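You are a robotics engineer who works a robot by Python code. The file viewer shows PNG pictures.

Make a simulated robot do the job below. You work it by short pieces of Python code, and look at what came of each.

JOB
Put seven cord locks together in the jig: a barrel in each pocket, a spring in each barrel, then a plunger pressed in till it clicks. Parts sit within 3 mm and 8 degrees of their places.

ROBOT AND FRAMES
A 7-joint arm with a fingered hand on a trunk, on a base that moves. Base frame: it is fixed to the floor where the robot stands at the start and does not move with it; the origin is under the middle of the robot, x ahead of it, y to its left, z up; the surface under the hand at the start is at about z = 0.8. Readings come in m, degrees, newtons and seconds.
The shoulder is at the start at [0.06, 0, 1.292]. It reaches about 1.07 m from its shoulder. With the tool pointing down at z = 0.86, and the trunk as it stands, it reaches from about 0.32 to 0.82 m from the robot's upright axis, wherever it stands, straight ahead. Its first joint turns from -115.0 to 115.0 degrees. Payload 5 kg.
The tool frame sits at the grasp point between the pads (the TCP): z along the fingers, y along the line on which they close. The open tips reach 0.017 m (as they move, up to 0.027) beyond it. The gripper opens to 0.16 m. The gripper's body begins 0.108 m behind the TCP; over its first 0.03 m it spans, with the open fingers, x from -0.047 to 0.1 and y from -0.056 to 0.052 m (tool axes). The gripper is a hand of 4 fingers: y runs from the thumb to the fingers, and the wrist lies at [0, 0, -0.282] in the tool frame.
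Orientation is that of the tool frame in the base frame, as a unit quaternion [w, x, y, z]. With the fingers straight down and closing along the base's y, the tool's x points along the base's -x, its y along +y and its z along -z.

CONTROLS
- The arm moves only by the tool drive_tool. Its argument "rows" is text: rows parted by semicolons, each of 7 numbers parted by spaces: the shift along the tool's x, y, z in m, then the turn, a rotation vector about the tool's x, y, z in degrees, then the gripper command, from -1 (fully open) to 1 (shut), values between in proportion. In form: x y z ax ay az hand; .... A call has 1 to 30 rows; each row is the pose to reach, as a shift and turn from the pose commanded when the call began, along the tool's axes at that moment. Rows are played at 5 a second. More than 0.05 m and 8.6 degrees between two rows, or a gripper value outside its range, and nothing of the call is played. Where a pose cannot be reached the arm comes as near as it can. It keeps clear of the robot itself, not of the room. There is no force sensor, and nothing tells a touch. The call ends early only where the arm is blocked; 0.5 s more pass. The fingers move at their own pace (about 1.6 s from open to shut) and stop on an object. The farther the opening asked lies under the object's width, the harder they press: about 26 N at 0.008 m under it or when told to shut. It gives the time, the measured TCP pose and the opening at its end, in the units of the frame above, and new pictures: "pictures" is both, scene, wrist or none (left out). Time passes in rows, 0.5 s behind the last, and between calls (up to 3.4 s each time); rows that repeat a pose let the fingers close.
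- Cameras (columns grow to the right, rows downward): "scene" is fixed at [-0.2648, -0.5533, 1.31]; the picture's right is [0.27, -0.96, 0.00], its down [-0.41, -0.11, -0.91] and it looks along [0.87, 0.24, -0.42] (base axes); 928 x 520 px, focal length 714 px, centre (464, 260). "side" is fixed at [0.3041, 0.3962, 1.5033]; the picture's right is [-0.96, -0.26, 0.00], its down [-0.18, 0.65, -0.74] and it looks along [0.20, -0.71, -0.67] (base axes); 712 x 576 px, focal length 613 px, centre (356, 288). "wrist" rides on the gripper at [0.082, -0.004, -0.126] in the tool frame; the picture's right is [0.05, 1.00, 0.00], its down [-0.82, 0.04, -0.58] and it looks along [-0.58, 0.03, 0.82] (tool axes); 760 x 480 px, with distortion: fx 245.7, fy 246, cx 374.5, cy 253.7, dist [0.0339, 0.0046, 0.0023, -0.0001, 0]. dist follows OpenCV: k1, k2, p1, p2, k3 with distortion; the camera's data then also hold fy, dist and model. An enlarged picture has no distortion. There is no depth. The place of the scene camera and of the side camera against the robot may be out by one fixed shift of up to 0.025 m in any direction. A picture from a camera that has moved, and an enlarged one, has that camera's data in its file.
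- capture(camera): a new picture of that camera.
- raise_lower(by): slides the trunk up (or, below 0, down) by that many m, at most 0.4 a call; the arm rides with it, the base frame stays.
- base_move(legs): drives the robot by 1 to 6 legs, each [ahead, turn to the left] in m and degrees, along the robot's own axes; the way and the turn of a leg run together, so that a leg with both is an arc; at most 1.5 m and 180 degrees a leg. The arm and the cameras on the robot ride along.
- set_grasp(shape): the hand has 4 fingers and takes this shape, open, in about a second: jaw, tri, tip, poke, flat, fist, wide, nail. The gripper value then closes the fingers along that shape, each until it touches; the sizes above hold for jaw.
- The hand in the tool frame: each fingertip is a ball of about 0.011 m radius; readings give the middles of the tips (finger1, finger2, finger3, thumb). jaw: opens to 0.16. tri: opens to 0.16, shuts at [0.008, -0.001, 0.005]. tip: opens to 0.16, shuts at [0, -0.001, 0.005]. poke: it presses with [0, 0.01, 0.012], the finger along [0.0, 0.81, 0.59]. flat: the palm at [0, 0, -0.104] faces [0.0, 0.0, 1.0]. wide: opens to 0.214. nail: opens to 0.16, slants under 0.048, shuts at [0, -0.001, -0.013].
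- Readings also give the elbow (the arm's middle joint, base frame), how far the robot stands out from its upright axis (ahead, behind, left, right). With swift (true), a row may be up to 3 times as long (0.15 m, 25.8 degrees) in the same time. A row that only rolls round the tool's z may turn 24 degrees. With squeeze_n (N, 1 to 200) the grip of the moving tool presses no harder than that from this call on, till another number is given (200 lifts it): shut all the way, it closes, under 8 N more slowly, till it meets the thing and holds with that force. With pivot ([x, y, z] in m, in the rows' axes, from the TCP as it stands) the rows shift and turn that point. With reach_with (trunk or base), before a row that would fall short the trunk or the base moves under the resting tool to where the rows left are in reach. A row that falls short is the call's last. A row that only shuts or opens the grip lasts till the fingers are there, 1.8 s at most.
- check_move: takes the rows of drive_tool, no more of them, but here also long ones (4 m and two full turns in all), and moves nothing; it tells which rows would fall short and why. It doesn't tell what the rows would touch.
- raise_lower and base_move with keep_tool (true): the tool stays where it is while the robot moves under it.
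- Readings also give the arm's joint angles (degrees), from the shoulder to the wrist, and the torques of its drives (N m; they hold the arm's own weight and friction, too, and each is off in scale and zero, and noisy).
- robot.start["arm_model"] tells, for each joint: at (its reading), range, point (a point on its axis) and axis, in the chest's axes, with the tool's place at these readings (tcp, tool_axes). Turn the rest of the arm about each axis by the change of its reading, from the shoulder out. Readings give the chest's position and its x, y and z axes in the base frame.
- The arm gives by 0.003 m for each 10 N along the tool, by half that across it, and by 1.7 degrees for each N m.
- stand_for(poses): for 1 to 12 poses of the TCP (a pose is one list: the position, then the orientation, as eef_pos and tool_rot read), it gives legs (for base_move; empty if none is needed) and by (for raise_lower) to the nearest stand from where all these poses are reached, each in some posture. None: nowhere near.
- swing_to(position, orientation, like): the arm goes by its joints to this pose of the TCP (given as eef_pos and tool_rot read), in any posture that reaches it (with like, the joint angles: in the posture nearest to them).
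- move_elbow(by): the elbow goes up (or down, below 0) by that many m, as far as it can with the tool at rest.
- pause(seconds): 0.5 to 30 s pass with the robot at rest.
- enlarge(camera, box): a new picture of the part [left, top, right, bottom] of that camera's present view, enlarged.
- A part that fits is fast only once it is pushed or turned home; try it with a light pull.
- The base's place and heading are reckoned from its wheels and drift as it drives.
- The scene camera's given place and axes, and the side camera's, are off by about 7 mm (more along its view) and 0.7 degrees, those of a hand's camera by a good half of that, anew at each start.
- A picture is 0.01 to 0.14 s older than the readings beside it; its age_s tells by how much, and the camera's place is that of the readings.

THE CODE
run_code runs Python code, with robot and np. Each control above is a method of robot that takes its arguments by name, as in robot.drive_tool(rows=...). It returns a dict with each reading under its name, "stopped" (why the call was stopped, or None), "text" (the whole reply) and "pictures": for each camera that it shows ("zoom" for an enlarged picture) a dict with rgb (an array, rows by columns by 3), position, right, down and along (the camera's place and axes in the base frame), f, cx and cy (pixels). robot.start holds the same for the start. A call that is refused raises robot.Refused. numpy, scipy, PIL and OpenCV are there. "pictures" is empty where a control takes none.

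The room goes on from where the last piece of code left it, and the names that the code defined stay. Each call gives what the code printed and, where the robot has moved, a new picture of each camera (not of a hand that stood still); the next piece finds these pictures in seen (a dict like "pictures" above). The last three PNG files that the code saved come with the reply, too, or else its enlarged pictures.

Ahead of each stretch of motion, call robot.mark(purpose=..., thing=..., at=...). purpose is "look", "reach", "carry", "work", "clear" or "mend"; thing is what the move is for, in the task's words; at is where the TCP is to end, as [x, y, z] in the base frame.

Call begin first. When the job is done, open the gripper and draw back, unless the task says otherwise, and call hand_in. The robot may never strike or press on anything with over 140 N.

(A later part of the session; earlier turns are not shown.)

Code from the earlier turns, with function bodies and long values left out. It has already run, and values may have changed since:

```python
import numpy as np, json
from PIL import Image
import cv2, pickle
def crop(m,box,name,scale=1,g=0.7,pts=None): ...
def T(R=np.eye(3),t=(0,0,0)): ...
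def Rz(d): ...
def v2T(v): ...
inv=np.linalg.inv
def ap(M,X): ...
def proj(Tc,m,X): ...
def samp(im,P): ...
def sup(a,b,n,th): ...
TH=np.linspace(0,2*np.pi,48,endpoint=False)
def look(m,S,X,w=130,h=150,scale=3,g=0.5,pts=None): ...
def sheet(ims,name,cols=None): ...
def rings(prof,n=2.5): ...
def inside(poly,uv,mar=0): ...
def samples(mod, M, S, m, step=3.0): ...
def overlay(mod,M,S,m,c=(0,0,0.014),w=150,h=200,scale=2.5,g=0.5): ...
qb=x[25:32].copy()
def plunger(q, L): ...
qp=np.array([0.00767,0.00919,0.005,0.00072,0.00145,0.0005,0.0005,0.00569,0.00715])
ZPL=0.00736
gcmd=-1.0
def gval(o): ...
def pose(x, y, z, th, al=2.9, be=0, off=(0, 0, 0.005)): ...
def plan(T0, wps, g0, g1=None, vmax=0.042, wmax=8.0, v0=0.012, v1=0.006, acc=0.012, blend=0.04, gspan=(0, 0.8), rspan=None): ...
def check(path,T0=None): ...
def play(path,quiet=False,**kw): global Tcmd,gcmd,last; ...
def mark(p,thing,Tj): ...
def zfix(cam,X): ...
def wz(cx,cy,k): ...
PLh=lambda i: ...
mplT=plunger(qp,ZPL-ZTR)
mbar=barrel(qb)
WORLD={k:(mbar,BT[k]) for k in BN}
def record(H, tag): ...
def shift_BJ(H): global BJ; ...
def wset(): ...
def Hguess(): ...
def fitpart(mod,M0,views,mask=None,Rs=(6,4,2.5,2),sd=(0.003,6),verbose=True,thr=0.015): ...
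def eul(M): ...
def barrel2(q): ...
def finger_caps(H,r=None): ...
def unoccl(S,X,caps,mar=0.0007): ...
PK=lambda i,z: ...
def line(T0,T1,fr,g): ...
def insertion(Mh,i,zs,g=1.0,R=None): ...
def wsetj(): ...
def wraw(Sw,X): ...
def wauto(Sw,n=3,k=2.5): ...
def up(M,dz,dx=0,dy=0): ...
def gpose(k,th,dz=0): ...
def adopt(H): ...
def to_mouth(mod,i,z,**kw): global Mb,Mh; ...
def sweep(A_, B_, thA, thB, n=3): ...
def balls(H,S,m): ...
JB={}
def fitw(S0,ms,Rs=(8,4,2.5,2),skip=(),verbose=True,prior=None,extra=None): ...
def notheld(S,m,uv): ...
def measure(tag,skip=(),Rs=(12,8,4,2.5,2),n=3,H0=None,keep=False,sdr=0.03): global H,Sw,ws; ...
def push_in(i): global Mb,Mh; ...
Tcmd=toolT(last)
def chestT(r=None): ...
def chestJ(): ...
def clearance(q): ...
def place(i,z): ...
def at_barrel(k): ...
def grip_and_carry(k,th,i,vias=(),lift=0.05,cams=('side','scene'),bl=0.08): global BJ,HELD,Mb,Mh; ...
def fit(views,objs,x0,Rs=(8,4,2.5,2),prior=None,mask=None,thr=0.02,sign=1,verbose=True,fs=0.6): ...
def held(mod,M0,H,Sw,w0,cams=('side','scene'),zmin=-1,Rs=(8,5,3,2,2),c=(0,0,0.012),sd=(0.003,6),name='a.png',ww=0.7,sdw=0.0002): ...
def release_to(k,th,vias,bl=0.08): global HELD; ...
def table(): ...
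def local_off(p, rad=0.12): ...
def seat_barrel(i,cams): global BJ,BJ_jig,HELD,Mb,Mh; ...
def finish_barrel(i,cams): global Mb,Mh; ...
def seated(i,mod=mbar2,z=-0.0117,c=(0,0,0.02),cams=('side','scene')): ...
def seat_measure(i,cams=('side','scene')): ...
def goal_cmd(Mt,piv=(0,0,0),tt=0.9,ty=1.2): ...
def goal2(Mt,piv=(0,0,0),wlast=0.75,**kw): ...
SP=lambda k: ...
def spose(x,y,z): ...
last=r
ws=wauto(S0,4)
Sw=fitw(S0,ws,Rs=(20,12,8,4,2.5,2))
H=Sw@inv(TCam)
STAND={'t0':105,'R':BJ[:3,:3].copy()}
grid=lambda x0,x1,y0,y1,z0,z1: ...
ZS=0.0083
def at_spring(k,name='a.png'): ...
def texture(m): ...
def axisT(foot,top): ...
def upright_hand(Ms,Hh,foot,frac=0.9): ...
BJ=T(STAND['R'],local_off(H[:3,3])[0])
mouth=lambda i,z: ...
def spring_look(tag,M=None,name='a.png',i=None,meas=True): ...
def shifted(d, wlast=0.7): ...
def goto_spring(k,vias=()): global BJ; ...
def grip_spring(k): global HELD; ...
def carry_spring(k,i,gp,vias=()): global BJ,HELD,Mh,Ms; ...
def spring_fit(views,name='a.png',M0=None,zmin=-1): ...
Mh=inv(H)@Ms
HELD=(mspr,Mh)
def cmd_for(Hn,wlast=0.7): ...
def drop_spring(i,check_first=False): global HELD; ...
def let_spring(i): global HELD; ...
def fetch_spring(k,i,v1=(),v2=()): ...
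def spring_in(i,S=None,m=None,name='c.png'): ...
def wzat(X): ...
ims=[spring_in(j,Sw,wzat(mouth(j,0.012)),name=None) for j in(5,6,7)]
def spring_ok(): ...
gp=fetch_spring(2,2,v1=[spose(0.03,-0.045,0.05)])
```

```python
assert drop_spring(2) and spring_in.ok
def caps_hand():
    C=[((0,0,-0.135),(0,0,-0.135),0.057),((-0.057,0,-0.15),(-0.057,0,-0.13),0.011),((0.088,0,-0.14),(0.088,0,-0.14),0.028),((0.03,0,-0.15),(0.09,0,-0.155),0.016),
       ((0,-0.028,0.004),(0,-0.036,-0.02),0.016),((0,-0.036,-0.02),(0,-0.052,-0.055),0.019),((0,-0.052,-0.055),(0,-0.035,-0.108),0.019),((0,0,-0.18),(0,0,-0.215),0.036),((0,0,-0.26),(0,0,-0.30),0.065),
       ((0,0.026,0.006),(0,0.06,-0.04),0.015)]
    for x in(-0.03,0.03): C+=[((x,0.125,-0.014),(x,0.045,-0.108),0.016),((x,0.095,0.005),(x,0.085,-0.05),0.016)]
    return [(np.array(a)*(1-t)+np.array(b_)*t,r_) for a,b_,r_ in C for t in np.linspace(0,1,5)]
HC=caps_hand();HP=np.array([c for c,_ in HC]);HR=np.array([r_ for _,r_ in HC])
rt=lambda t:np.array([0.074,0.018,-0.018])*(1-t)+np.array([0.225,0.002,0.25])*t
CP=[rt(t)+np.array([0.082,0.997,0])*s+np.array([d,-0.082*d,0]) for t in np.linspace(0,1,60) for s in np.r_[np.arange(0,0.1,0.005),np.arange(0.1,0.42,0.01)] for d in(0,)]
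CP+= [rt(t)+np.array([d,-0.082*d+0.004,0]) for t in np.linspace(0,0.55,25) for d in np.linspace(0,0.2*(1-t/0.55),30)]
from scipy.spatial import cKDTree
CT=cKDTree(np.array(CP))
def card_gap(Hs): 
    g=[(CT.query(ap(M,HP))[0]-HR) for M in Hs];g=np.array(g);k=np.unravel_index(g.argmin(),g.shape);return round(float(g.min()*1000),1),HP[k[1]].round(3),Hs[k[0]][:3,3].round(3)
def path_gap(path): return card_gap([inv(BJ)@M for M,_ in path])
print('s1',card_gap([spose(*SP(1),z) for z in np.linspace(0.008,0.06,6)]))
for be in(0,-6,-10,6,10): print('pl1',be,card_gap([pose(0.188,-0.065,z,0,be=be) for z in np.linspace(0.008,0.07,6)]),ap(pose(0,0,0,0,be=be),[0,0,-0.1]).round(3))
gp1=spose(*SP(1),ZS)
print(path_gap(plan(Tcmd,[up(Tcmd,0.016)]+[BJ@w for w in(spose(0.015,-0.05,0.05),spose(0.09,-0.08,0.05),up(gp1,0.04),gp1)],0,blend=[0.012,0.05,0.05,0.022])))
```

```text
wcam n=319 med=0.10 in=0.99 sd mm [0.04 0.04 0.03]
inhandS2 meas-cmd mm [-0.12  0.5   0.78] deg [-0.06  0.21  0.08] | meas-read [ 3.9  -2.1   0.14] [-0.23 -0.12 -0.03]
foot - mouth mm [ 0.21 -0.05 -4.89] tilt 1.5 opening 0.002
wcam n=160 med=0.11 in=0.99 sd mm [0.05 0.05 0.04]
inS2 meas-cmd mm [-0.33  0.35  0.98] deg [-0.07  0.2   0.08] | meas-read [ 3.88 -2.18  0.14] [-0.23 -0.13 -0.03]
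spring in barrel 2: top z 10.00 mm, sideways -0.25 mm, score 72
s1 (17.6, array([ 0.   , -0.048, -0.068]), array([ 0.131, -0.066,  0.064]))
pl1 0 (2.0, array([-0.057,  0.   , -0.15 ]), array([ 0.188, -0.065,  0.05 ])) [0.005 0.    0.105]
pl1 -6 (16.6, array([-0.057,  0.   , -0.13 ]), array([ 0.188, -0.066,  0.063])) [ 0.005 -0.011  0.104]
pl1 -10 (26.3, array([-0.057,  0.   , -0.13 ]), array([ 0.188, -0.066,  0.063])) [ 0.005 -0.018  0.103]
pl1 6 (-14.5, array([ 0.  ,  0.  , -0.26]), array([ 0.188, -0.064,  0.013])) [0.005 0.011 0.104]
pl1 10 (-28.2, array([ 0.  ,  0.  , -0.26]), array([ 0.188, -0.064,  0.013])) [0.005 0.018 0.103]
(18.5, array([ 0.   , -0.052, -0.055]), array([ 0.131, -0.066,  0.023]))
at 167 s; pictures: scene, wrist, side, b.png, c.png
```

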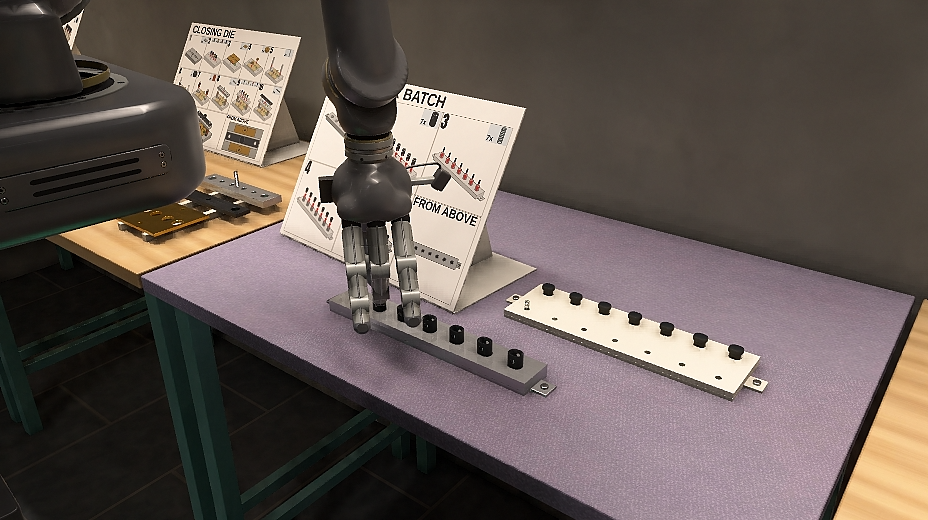

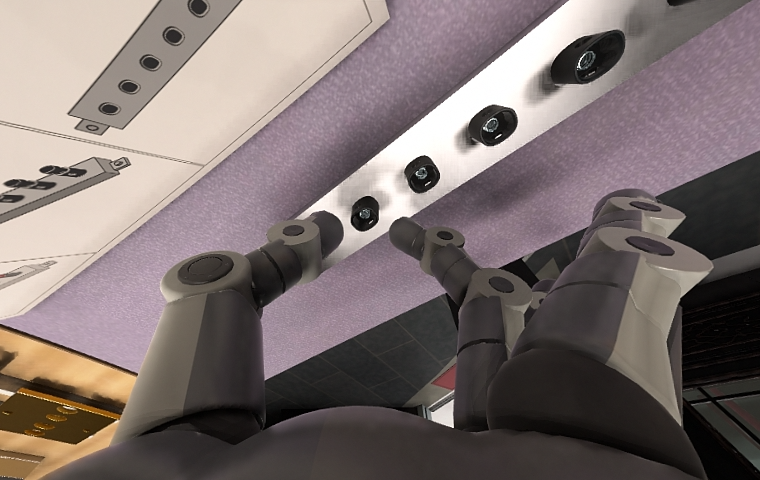

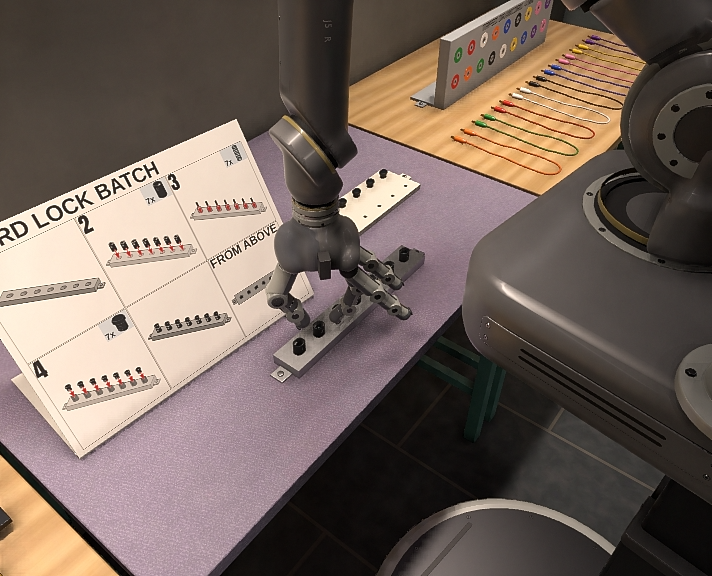

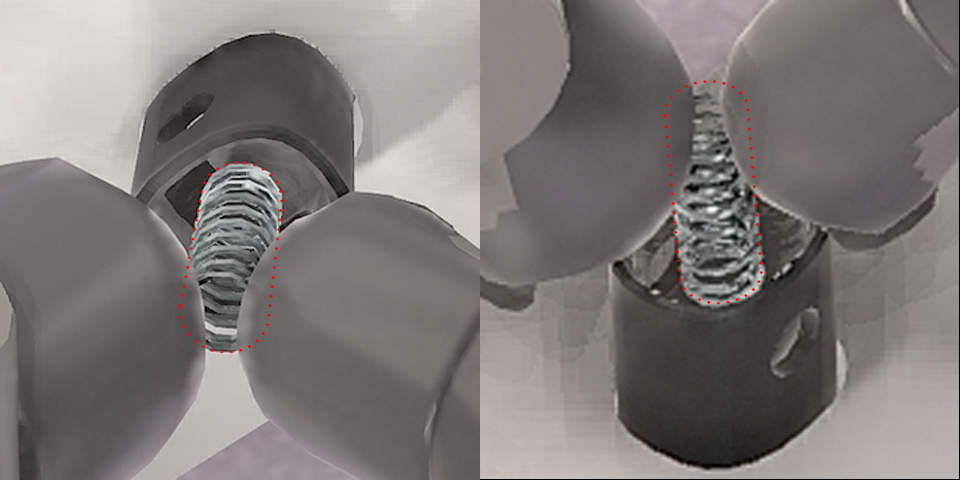

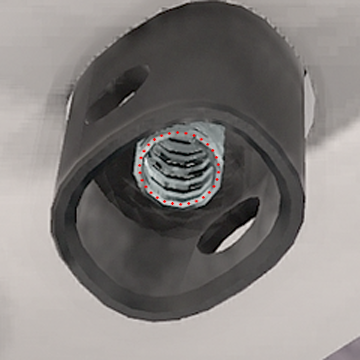

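```python
_check=check
def check(path,T0=None):
    dense=[]
    for (A_,_),(B_,_) in zip([(Tcmd,0)]+path[:-1],path): dense+=line(A_,B_,[0.5,1],0)
    g=path_gap(dense)
    if g[0]<10: return 'too near the card: %s'%(g,)
    return _check(path[:30],T0)
gp=fetch_spring(1,1,v1=[spose(0.015,-0.05,0.05),spose(0.09,-0.08,0.05)]);carry_spring(1,1,gp,vias=[spose(0.08,-0.082,0.057),spose(0.008,-0.035,0.057)])
```

```text
t=169.3 rows=11 err mm [-2.5  1.2  0.4] deg [0.23 0.44 0.28] open 0.0261 q [-1.9, 59.0, -9.6, 98.8, 8.1, 28.7, 98.3] chest [0.0948, -0.0514, 1.2925]
wcam n=314 med=0.26 in=0.91 sd mm [0.03 0.03 0.02]
gS1 meas-cmd mm [-0.2   0.36 -0.17] deg [0.09 0.38 0.14] | meas-read [ 2.27 -0.85 -0.57] [-0.14 -0.06 -0.15]
spring top in hand [ 0.43 -1.19  7.23] hand z 13.57 [[0.0301, 0.1249, -0.0149], [0.0, 0.0245, 0.007], [-0.0297, 0.125, -0.015], [0.0009, -0.0265, 0.0042]]
0.0023 [[0.03, 0.1063, -0.0005], [0.0005, 0.0113, 0.0063], [-0.0298, 0.1072, -0.0013], [0.0001, -0.0141, 0.0041]]
t=174.6 rows=14 err mm [-3.6  1.5  0.7] deg [0.01 0.47 0.19] open 0.0023 q [-27.1, 44.4, -9.2, 126.2, 20.6, 14.9, 115.8] chest [0.0947, -0.0514, 1.292]
wcam n=363 med=0.12 in=0.98 sd mm [0.05 0.05 0.03]
hovS1 meas-cmd mm [ 1.19 -0.76 -0.34] deg [0.02 0.34 0.02] | meas-read [ 4.81 -2.31 -1.07] [ 0.01 -0.13 -0.17]
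spring foot [  1.02 133.91  36.87] tilt 1.2 | in hand foot [-0.2  -2.12 25.87] top [-0.29 -0.91  6.61] 83 [57, 36]
at 175 s; pictures: scene, wrist, side, b.png, a.png
```

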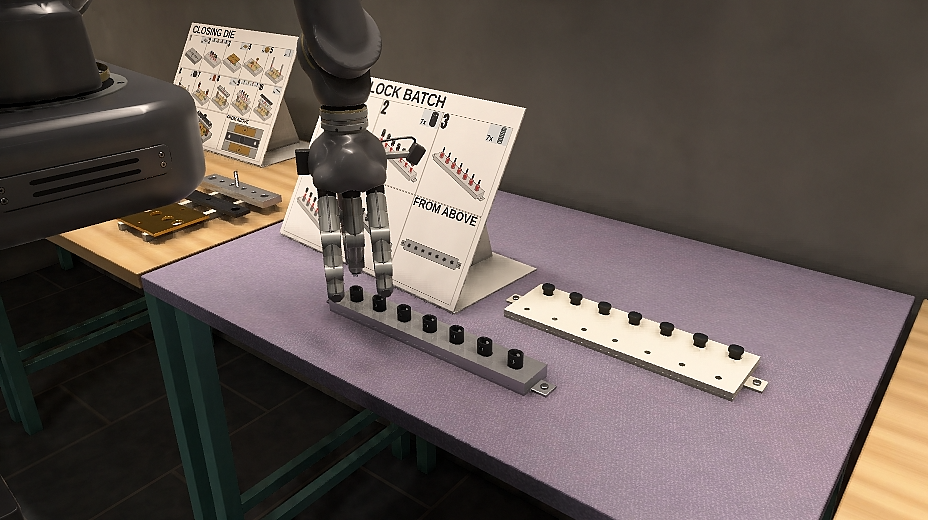

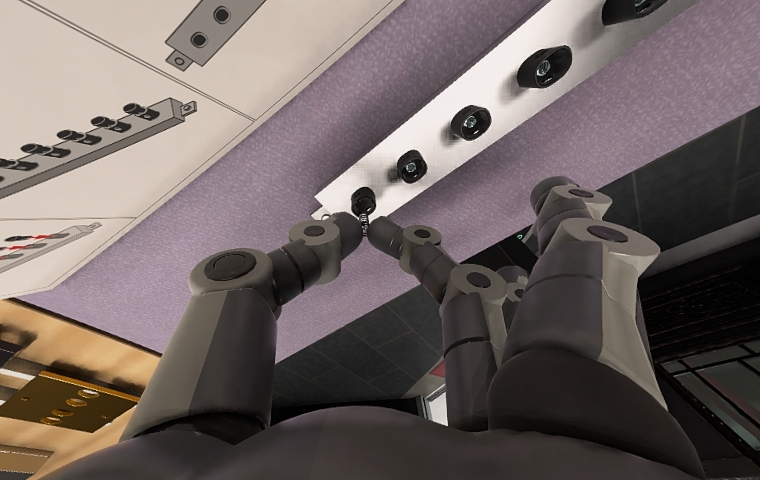

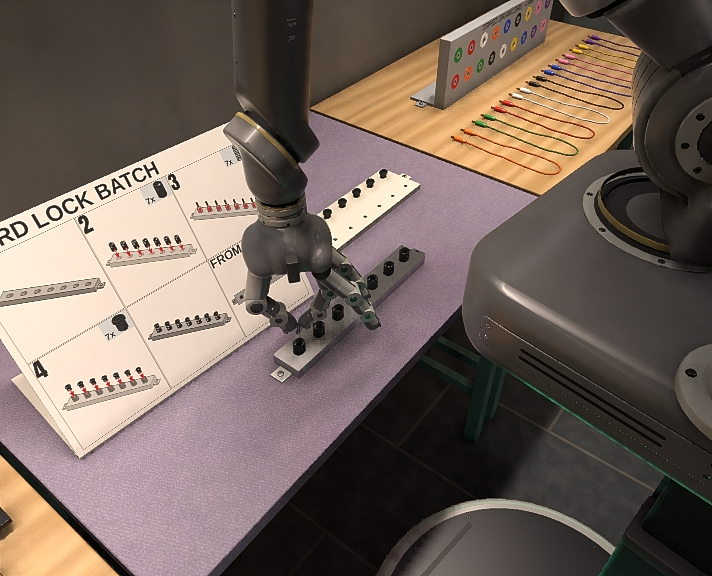

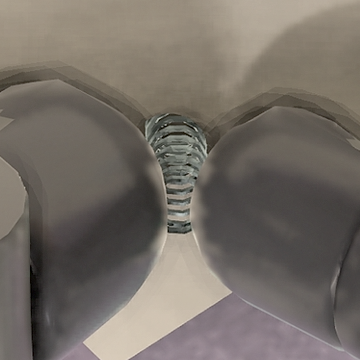

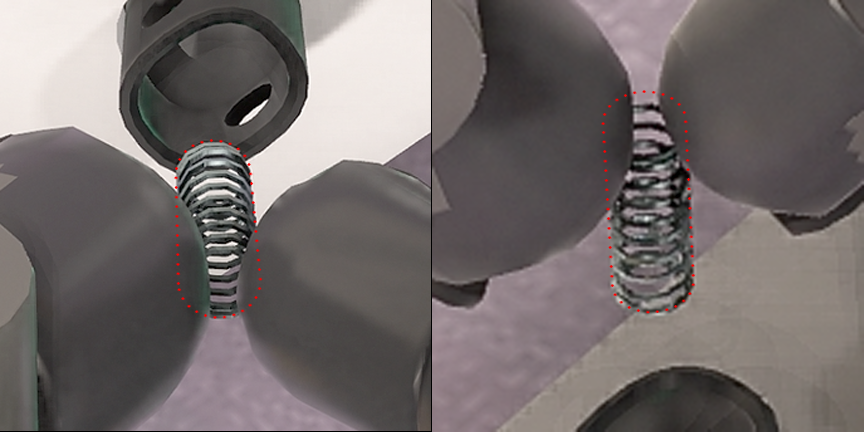

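```python
assert drop_spring(1) and spring_in.ok
LP=0.0204;OFFP=(0,-0.0012,0.0045);ALP=3.2;ZP=0.0092
PLxy=lambda k:np.array([0.188,-0.065-0.045*(k-1)])
def ppose(x,y,z,be=0): return pose(x,y,z,0,al=ALP,be=be,off=OFFP)
mplF=plunger(qp,LP)
def at_plunger(k,name='a.png'):
    e=measure('gP%d'%k,n=2);print('head top in hand',(ap(inv(H),[*PLxy(k),ZPL])*1000).round(2),'hand z',round(H[2,3]*1000,2),last['fingertips'])
    S,m=zfix('side',H[:3,3])
    sheet([look(m,S,H[:3,3]+(0,0,-0.008),240,160,3,0.6,pts=balls(H,S,m)),crop(ws[0],(0,0,760,480),None,1,0.6,np.vstack([balls(H,Sw,ws[0]),samples(mplT,PLh(k-1),Sw,ws[0],6)[3]]))],name,2)
def goto_plunger(k,vias=(),be=0,lift=0.018):
    global BJ
    Hc=Hguess();B0=BJ.copy();gp=ppose(*PLxy(k),ZP+0.001,be)
    BJ=T(STAND['R'],local_off(gp[:3,3],0.16)[0])
    wp=[B0@up(Hc,lift)]+[BJ@w for w in list(vias)+[up(gp,0.042),gp]]
    path=plan(Tcmd,wp,gcmd,gval(0.032),v0=0.008,v1=0.003,acc=0.009,blend=[0.012]+[0.05]*len(vias)+[0.022],gspan=(0,0.3));ck=check(path);assert ck.startswith('every'),ck
    mark('reach','plunger',gp);play(path);at_plunger(k)
goto_plunger(2,[pose(0.015,-0.06,0.056,22,al=3)])
```

```text
wcam n=318 med=0.10 in=0.99 sd mm [0.04 0.04 0.04]
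inhandS1 meas-cmd mm [ 1.21 -0.69  0.63] deg [0.06 0.3  0.1 ] | meas-read [ 4.21 -2.2   0.05] [-0.17 -0.14 -0.09]
foot - mouth mm [ 0.33 -0.1  -2.82] tilt 1.3 opening 0.0023
wcam n=159 med=0.11 in=1.00 sd mm [0.05 0.05 0.04]
inS1 meas-cmd mm [ 1.2  -0.78  0.66] deg [0.05 0.31 0.1 ] | meas-read [ 4.2  -2.29 -0.02] [-0.19 -0.12 -0.09]
spring in barrel 1: top z 9.50 mm, sideways 0.50 mm, score 65
t=180.3 rows=14 err mm [-3.9  0.5 -1.7] deg [-0.03  0.27 -0.07] open 0.03 q [-6.0, 67.3, -22.5, 82.5, 20.0, 46.5, 131.1] chest [0.095, -0.0513, 1.2907]
wcam n=245 med=0.19 in=0.90 sd mm [0.04 0.04 0.02]
gP2 meas-cmd mm [-0.42 -1.01 -0.92] deg [-0.13  0.32 -0.16] | meas-read [ 3.46 -1.55  0.8 ] [-0.1   0.05 -0.1 ]
head top in hand [-1.03 -1.76  6.38] hand z 13.84 [[0.029, 0.1243, -0.0151], [-0.0002, 0.0261, 0.0072], [-0.03, 0.1247, -0.0146], [0.0006, -0.0289, 0.004]]
at 180 s; pictures: scene, wrist, side, b.png, c.png, a.png
```

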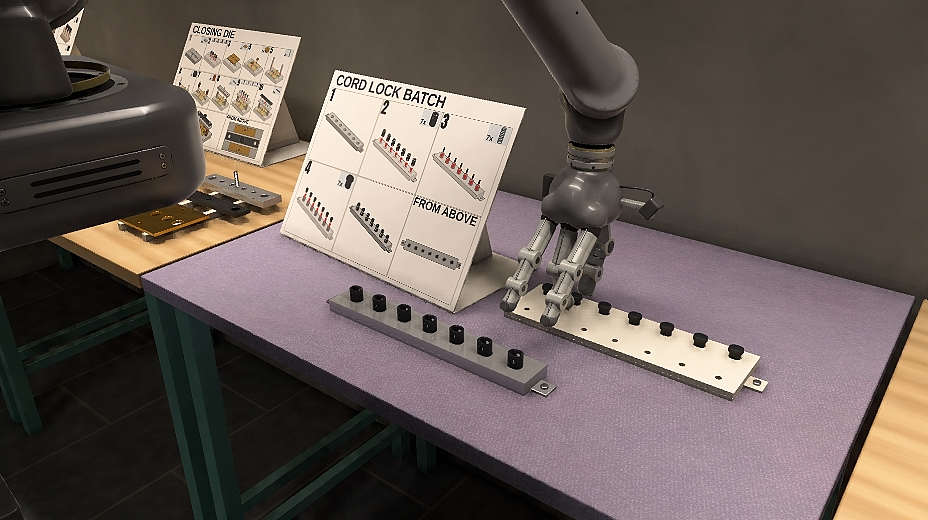

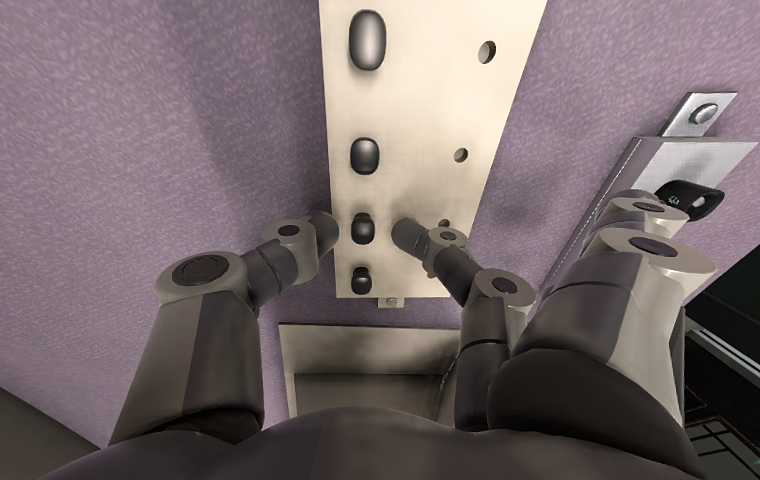

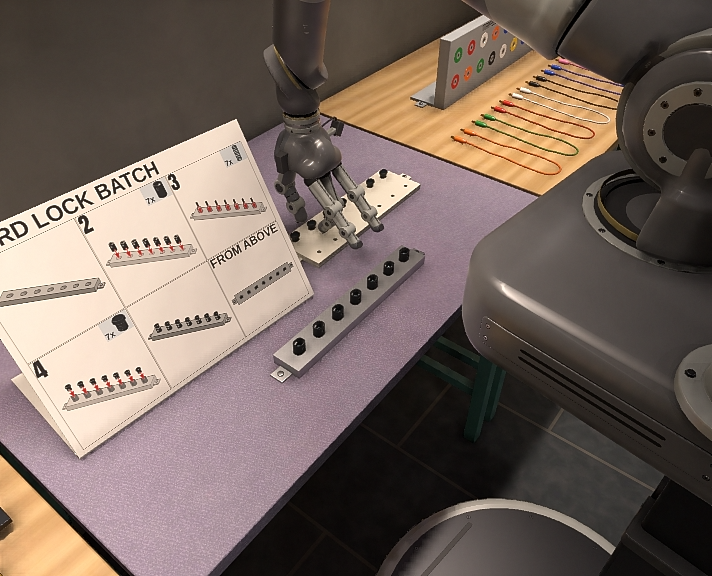

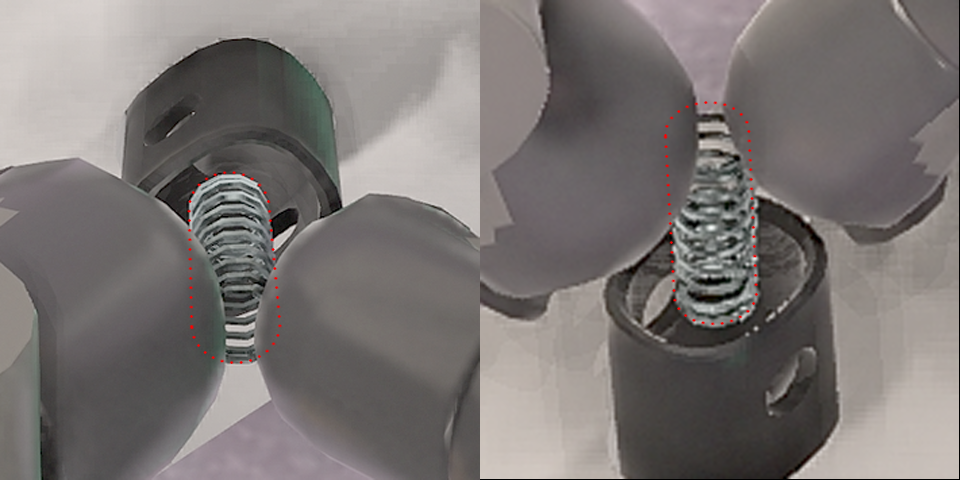

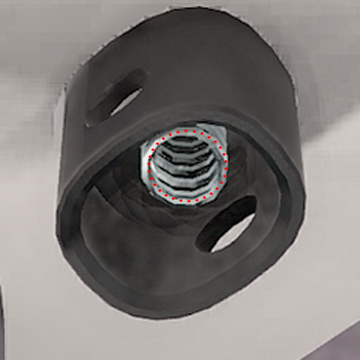

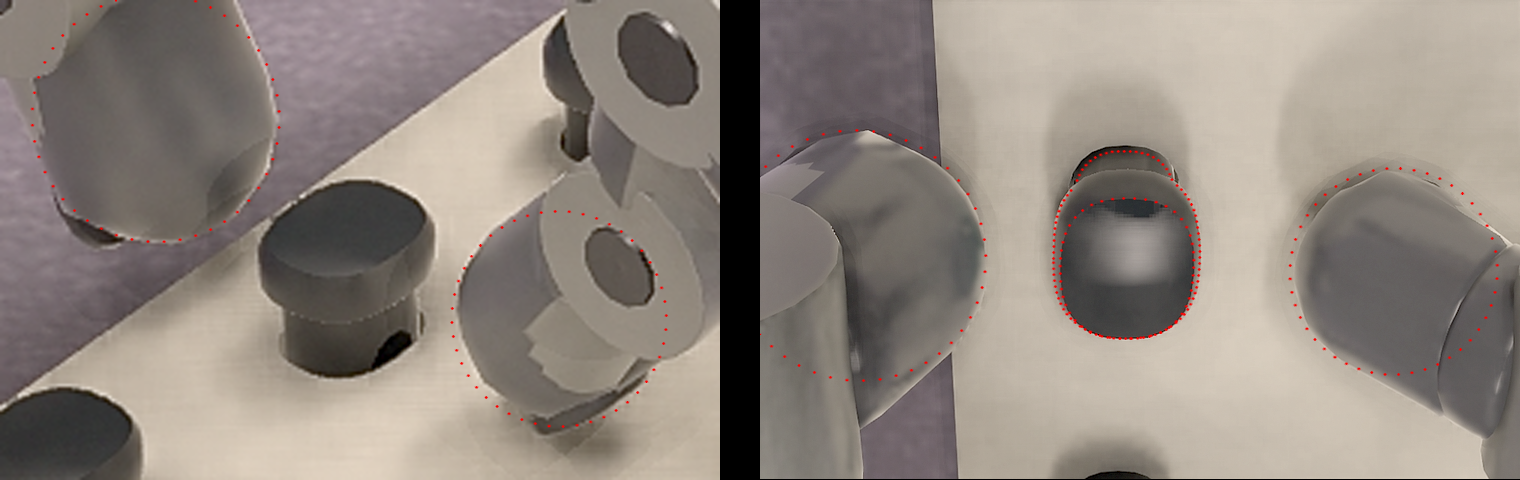

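```python
ZP=0.0080
def grip_plunger(k,be=0):
    global HELD,Mh
    gp=ppose(*PLxy(k),ZP,be);G_=shifted(gp[:3,3]-H[:3,3],1.0)
    r=play([(G_,gval(0.028)),(G_,1.0),(G_,1.0)],squeeze_n=10,quiet=True);print(r['opening'],r['fingertips'])
    del WORLD['P%d'%k];Mh=inv(gp)@PLh(k-1);HELD=(mplF,Mh);return gp
gp=grip_plunger(2)
mark('carry','plunger',ppose(0,0.135,0.025))
play([(up(Tcmd,dz),1.0) for dz in(0.002,0.006,0.013,0.022)])
measure('liftP2',n=2);print(last['fingertips'])
Mb=held(mplF,H@Mh,H,Sw,ws[0],c=(0,0,-0.008),Rs=(10,6,4,3,2,2),sd=(0.003,8));print((inv(Mh)@inv(H)@Mb)[:3,3]*1000)
```

```text
0.0111 [[0.0306, 0.1055, -0.0005], [0.0006, 0.0144, 0.0055], [-0.0306, 0.1074, -0.001], [0.0003, -0.0183, 0.0033]]
t=183.5 rows=4 err mm [-3.8  2.2 -1. ] deg [-0.03  0.27 -0.07] open 0.0112 q [-6.8, 65.0, -23.2, 84.0, 19.4, 47.8, 130.9] chest [0.0953, -0.0515, 1.2907]
wcam n=264 med=0.18 in=0.93 sd mm [0.04 0.05 0.02]
liftP2 meas-cmd mm [-0.4   0.08 -1.45] deg [-0.13  0.25 -0.2 ] | meas-read [ 3.39 -2.15 -0.41] [-0.1  -0.01 -0.14]
[[0.0309, 0.0942, 0.0033], [0.0006, 0.0144, 0.0055], [-0.0296, 0.0958, 0.0037], [0.0003, -0.0183, 0.0033]]
fit [(0, 103, 0.29, 0.78), (1, 32, 0.33, 0.97), (2, 26, 0.4, 0.92)]
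part mm [ 187.59 -109.45   29.49] deg [ 1.13 -0.87 -0.24] wrist disagrees [-0.01  0.28 -0.03]
[-0.4087 -0.5312  0.6573]
at 183 s; pictures: scene, wrist, side, a.png
```

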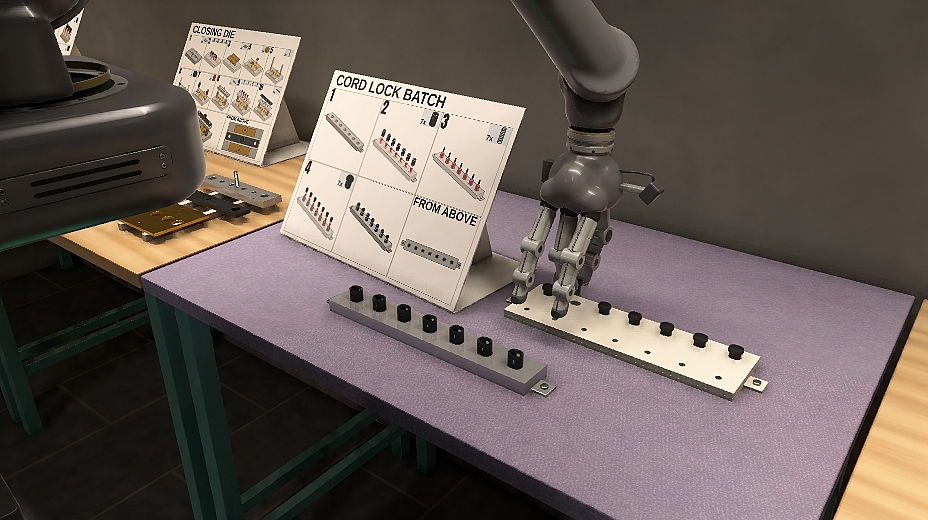

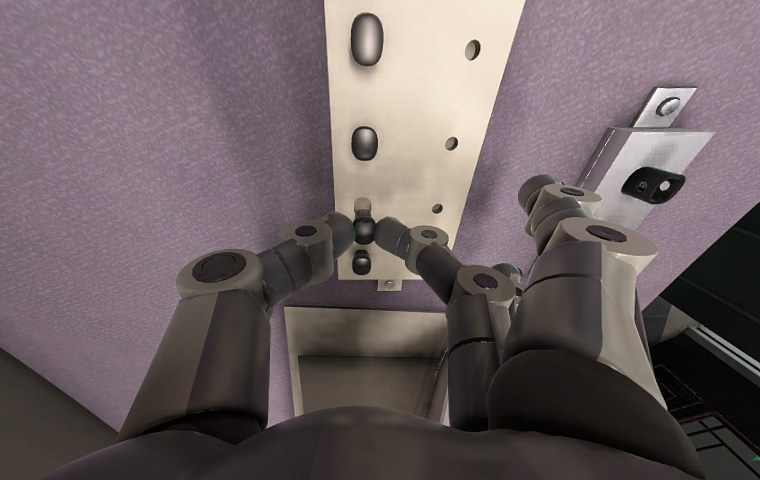

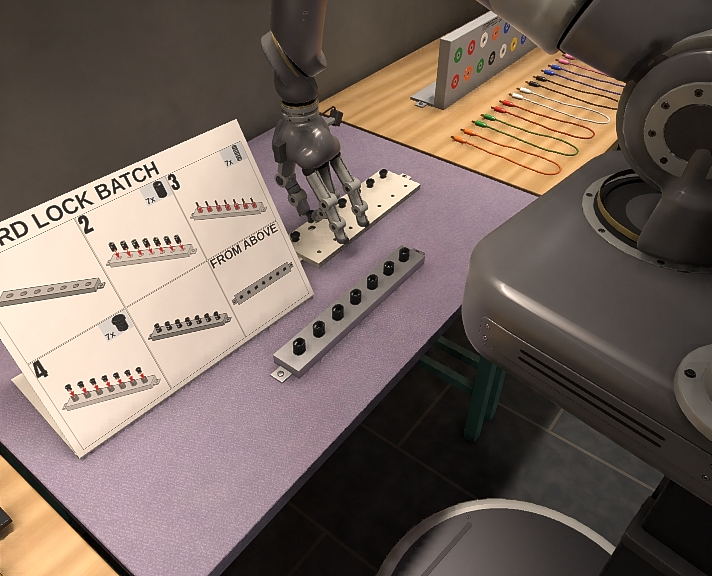

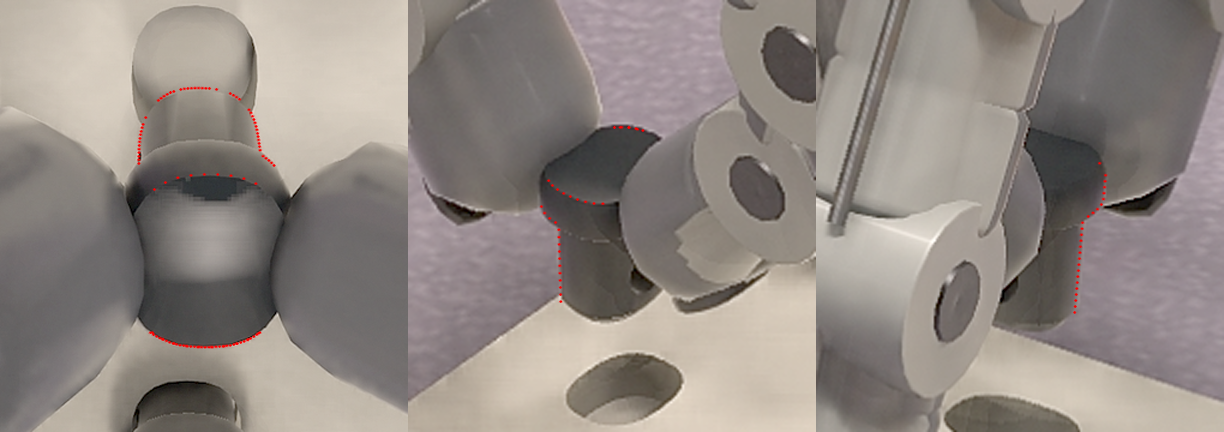

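```python
def plunger2(L,ch,cz):
    a,b,hh,c1,z1,c2,z2,sa,sb=qp
    head=rings([(a-c1,b-c1,0),(a,b,-z1),(a,b,-hh+z2),(a-c2,b-c2,-hh)])
    return dict(hulls=[head,rings([(sa,sb,-hh),(sa,sb,-L+cz),(sa-ch,sb-ch,-L)])],loops=[(sup(a-c1,b-c1,2.5,TH),np.array([0,0,1.]))])
views=held.views;caps=finger_caps(H)
x=fit(views,lambda x:[(plunger2(*x[6:9]),Mb@v2T(x[:6]),range(3))],np.r_[np.zeros(6),0.0204,0.0008,0.001],Rs=(8,5,3,2,2),prior=lambda y:np.r_[y[:3]/0.002,y[3:6]/0.1,(y[6]-0.0204)/0.001,(y[7]-y[8])/0.0003,(y[7]-0.0008)/0.001],mask=lambda oi,v,p,X,own:unoccl(views[v][0],X,caps,-0.001),thr=0.015)
print(x*1000);mplF=plunger2(*x[6:9]);LP=x[6];Mb=Mb@v2T(x[:6]);print(Mb[:3,3]*1000,eul(Mb))
sheet([overlay(mplF,Mb,S,m,c=(0,0,-0.009),w=w,h=w,scale=500/w,g=0.55) for (S,m),w in zip(views,(300,120,160))],'a.png')
```

```text
fit [(0, 140, 0.17, 0.89), (1, 64, 0.09, 0.98), (2, 39, 0.27, 0.9)]
[  0.074    0.1675   0.2428 -19.21     2.7752  15.8909  20.6443   1.4703   1.621 ]
[ 187.6587 -109.2913   29.7356] [ 0.0198 -0.7188  0.6679]
at 183 s; pictures: a.png
```

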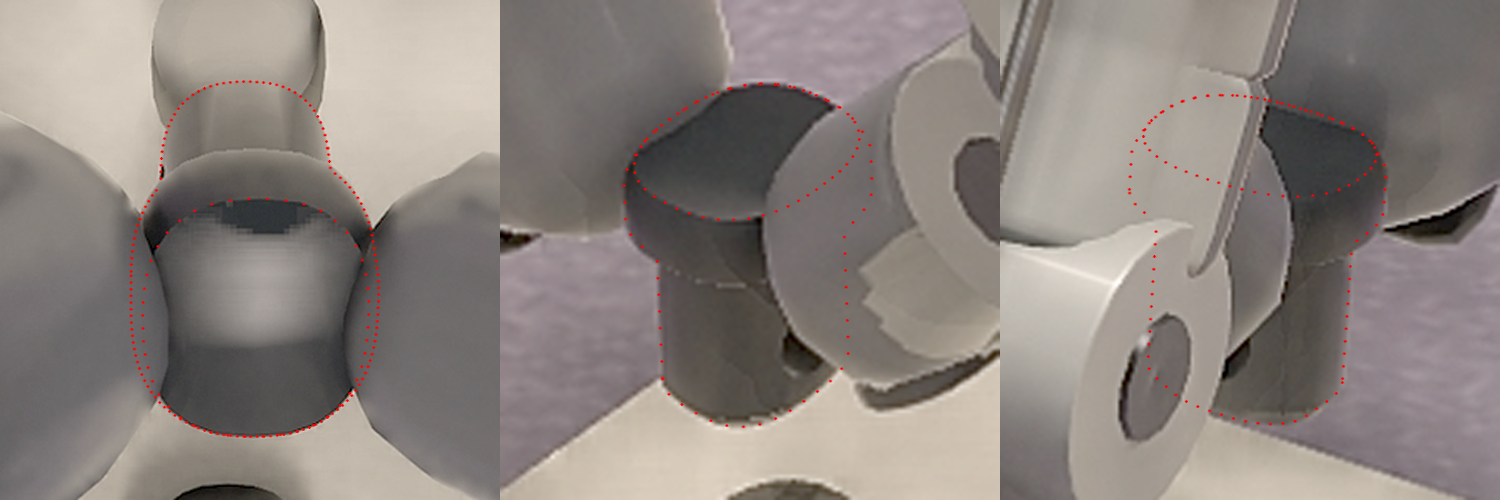

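```python
LP=0.0205;mplF=plunger2(LP,0.0015,0.0016)
def PG(i,ztop):
    return T(Rz(eul(JB[i])[2]),mouth(i,ztop))
def carry_plunger(i,vias=(),lift=True):
    global BJ,Mb,Mh,HELD
    tgt=PG(i,0.018+LP+0.0045)@inv(Mh)
    pre=[(up(Tcmd,dz),1.0) for dz in(0.002,0.006,0.013)] if lift else []
    T0=pre[-1][0] if lift else Tcmd
    z0=(inv(BJ)@T0)[2,3];w0=up(T0,0.066-z0)
    BJ=T(STAND['R'],local_off(tgt[:3,3],0.12)[0])
    wp=[w0]+[BJ@v for v in vias]+[BJ@up(tgt,0.018),BJ@tgt]
    path=pre+plan(T0,wp,1.0,v0=0.012,v1=0.004,acc=0.009,blend=[0.022]+[0.05]*len(vias)+[0.014]);ck=check(path);assert ck.startswith('every'),ck
    mark('carry','plunger',up(tgt,-0.014));play(path)
    measure('hovP%d'%i,n=2);Mb=held(mplF,H@Mh,H,Sw,ws[0],c=(0,0,-0.012),Rs=(8,5,3,2,2),sd=(0.002,5));Mh=inv(H)@Mb;HELD=(mplF,Mh)
    print('foot - mouth',((ap(Mb,[0,0,-LP])-mouth(i,0.018))*1000).round(2),last['fingertips'])
Mh=inv(H)@Mb;HELD=(mplF,Mh)
carry_plunger(1,[ppose(0.02,-0.075,0.063)],lift=False)
```

```text
t=186.5 rows=13 err mm [-2.5  2.2  0.4] deg [ 0.03  0.44 -0.02] open 0.0113 q [-32.8, 48.6, -16.5, 123.2, 38.8, 22.4, 146.7] chest [0.0949, -0.0504, 1.2914]
wcam n=217 med=0.16 in=0.93 sd mm [0.05 0.05 0.04]
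hovP1 meas-cmd mm [1.06 0.26 0.03] deg [-0.03  0.51 -0.09] | meas-read [ 3.54 -1.9  -0.39] [-0.06  0.07 -0.07]
fit [(0, 105, 0.23, 0.83), (1, 36, 0.11, 0.94), (2, 47, 0.26, 0.83)]
part mm [  1.07 134.77  43.14] deg [-0.23 -0.57 -0.44] wrist disagrees [ 0.02 -0.1   0.02]
foot - mouth [1.21 0.22 4.64] [[0.0309, 0.0942, 0.0033], [0.0006, 0.0144, 0.0055], [-0.0296, 0.0958, 0.0037], [0.0003, -0.0183, 0.0033]]
at 186 s; pictures: scene, wrist, side, a.png
```

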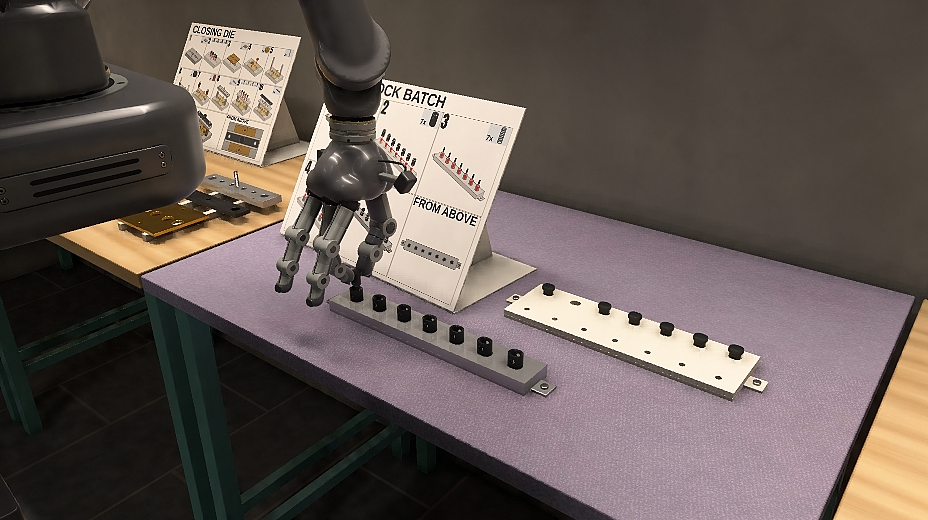

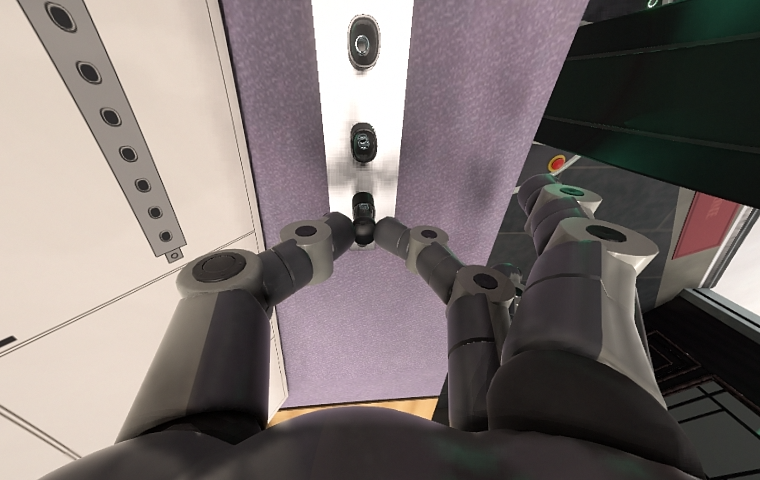

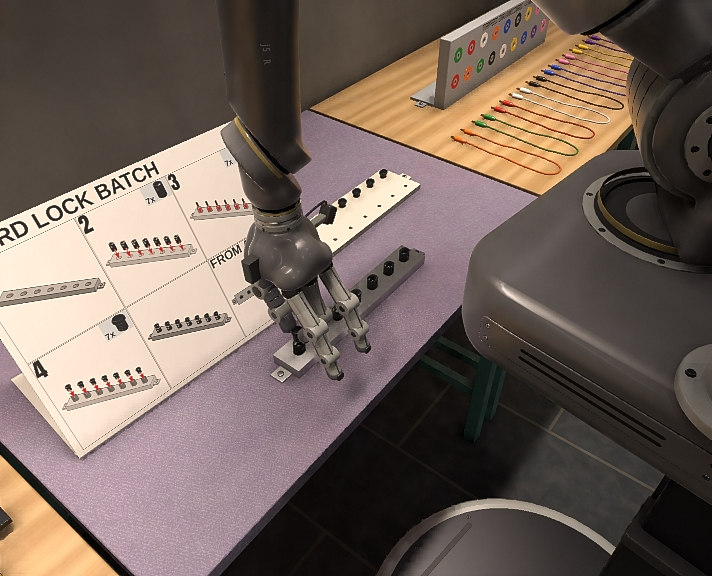

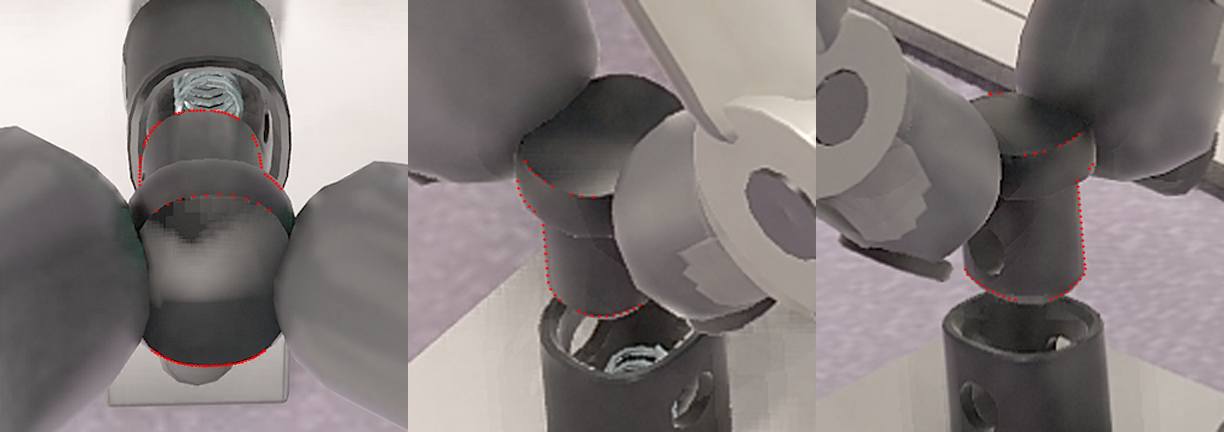

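```python
def pl_look(tag,i,name='a.png',M0=None,Rs=(6,4,3,2,2)):
    global Mb
    measure(tag,n=2,Rs=(8,4,2.5,2),skip=('J%d'%i,))
    Mb=held(mplF,H@Mh if M0 is None else M0,H,Sw,ws[0],c=(0,0,-0.010),Rs=Rs,sd=(0.002,4),zmin=0.0195,name=None)
    vs=held.views[1:];caps=finger_caps(H)
    B_=fitpart(mbar,JB[i],vs,mask=lambda oi,v,p,X,own:(X[:,2]>0.001)&(X[:,2]<0.0165)&unoccl(vs[v][0],X,caps),Rs=(6,4,3,2),verbose=False,sd=(0.002,3))
    print('slip in hand',((inv(Mh)@inv(H)@Mb)[:3,3]*1000).round(2),'barrel',((B_[:3,3]-PK(i,0)[:3,3])*1000).round(2),eul(B_).round(1),last['opening'],last['fingertips'][1],last['fingertips'][3],'torq',last['joint torques'])
    if name: sheet([held.ims[0]]+[look(m,S,mouth(i,0.017),*((170,180,2.4) if m['f']<4000 else (204,216,2)),0.55) for S,m in vs],name)
    return B_
def enter_plunger(i,zs=(0.0395,0.037,0.034,0.031,0.0295)):
    play([(goal2(PG(i,z),piv=(0,0,-0.015),tt=1.2,ty=1.5),1.0) for z in zs])
mark('work','plunger',PG(1,0.024)@inv(Mh))
enter_plunger(1);B_=pl_look('enterP1',1)
```

```text
t=187.7 rows=5 err mm [-2.5  1.3  0.6] deg [ 0.03  0.44 -0.02] open 0.0119 q [-31.3, 50.3, -14.9, 122.7, 40.5, 20.4, 145.8] chest [0.0948, -0.0505, 1.2914]
wcam n=197 med=0.13 in=0.98 sd mm [0.04 0.05 0.03]
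enterP1 meas-cmd mm [0.33 0.24 0.15] deg [-0.01  0.5  -0.04] | meas-read [ 2.86 -1.06 -0.42] [-0.05  0.06 -0.03]
fit [(0, 55, 0.11, 0.96), (1, 15, 0.16, 0.87), (2, 16, 0.06, 0.94)]
part mm [ -0.71 134.47  30.52] deg [-0.17 -0.23  0.07] wrist disagrees [ 0.04  0.02 -0.01]
slip in hand [-0.12 -0.08  0.9 ] barrel [ -0.35  -0.44 -11.99] [ 0.1 -0.6  0.5] 0.0119 [0.0006, 0.0144, 0.0055] [0.0004, -0.0174, 0.0039] torq [0.14, -19.58, -1.08, -3.28, -0.34, 0.21, -0.07]
at 188 s; pictures: scene, wrist, side, a.png
```

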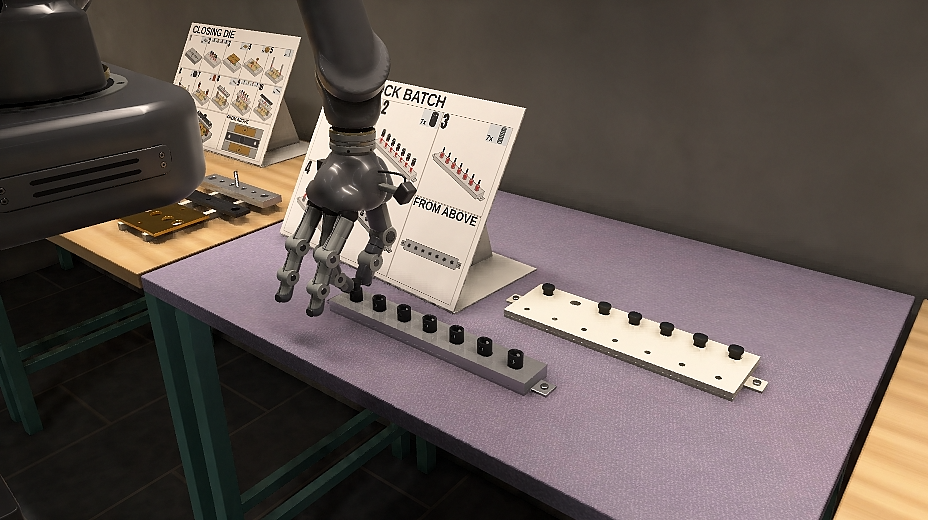

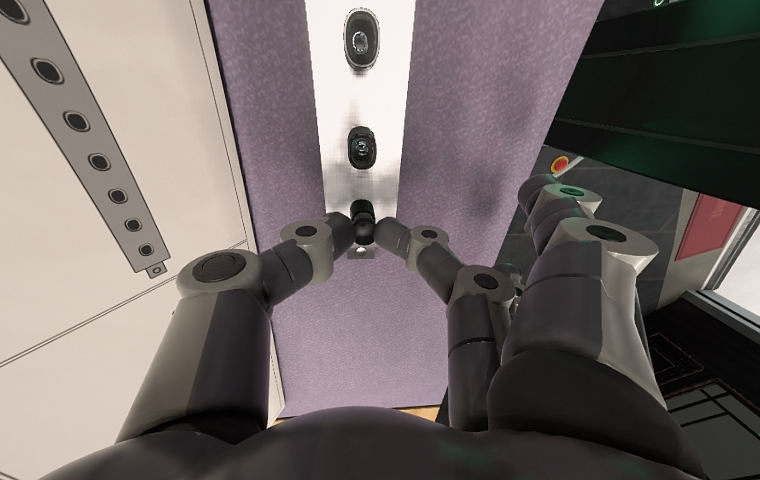

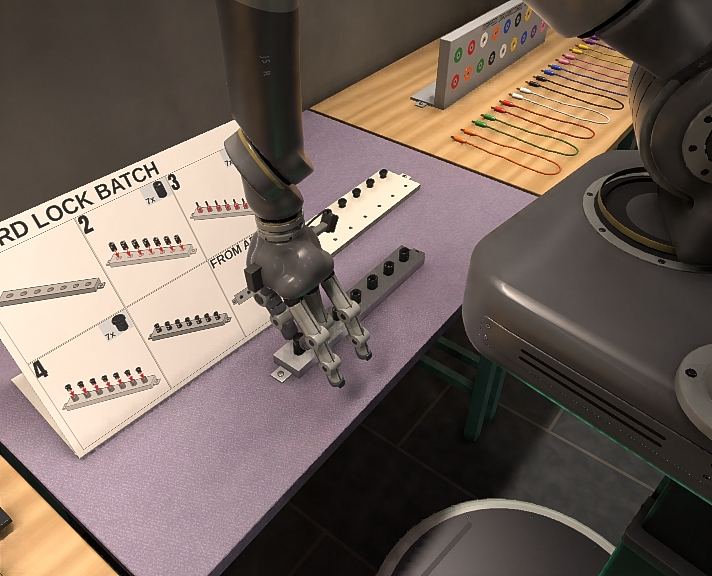

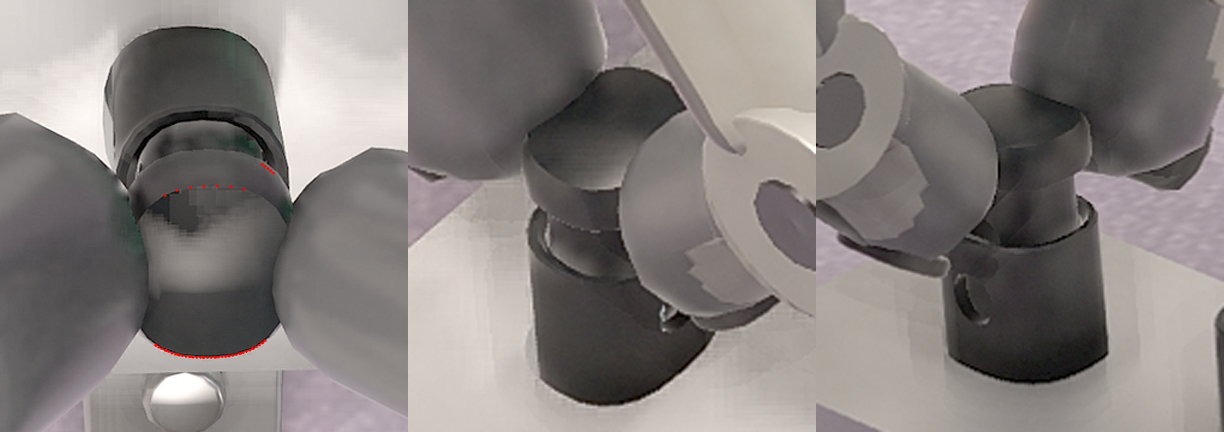

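```python
Mh=inv(H)@Mb;HELD=(mplF,Mh)
G0=shifted((0.0004,0,0),1.0)
play([(up(G0,dz),1.0) for dz in(-0.0005,-0.002,-0.0035,-0.0045)],squeeze_n=20)
B_=pl_look('pressP1a',1,Rs=(10,6,4,3,2))
```

```text
t=188.6 rows=4 err mm [-2.8  1.2  4.8] deg [ 0.03  0.44 -0.02] open 0.0131 q [-31.0, 50.5, -14.6, 122.6, 40.7, 20.2, 145.6] chest [0.0945, -0.0503, 1.2915]
wcam n=183 med=0.13 in=0.98 sd mm [0.04 0.05 0.03]
pressP1a meas-cmd mm [ 0.06 -0.17  3.31] deg [ 0.    0.39 -0.  ] | meas-read [ 2.86 -1.41 -1.46] [-0.03 -0.05  0.01]
fit [(0, 50, 0.12, 0.98), (1, 13, 0.15, 1.0), (2, 22, 0.12, 0.95)]
part mm [ -0.75 134.17  30.39] deg [ 0.36 -0.36  0.28] wrist disagrees [-0.   -0.02 -0.02]
slip in hand [-0.18  0.1   1.22] barrel [ -0.3   -0.41 -12.11] [ 0.5 -0.7  0.6] 0.0131 [0.0003, 0.0137, 0.0059] [0.0005, -0.0174, 0.0031] torq [0.75, -17.19, -1.32, -2.97, -0.27, -0.18, -0.03]
at 189 s; pictures: scene, wrist, side, a.png
```

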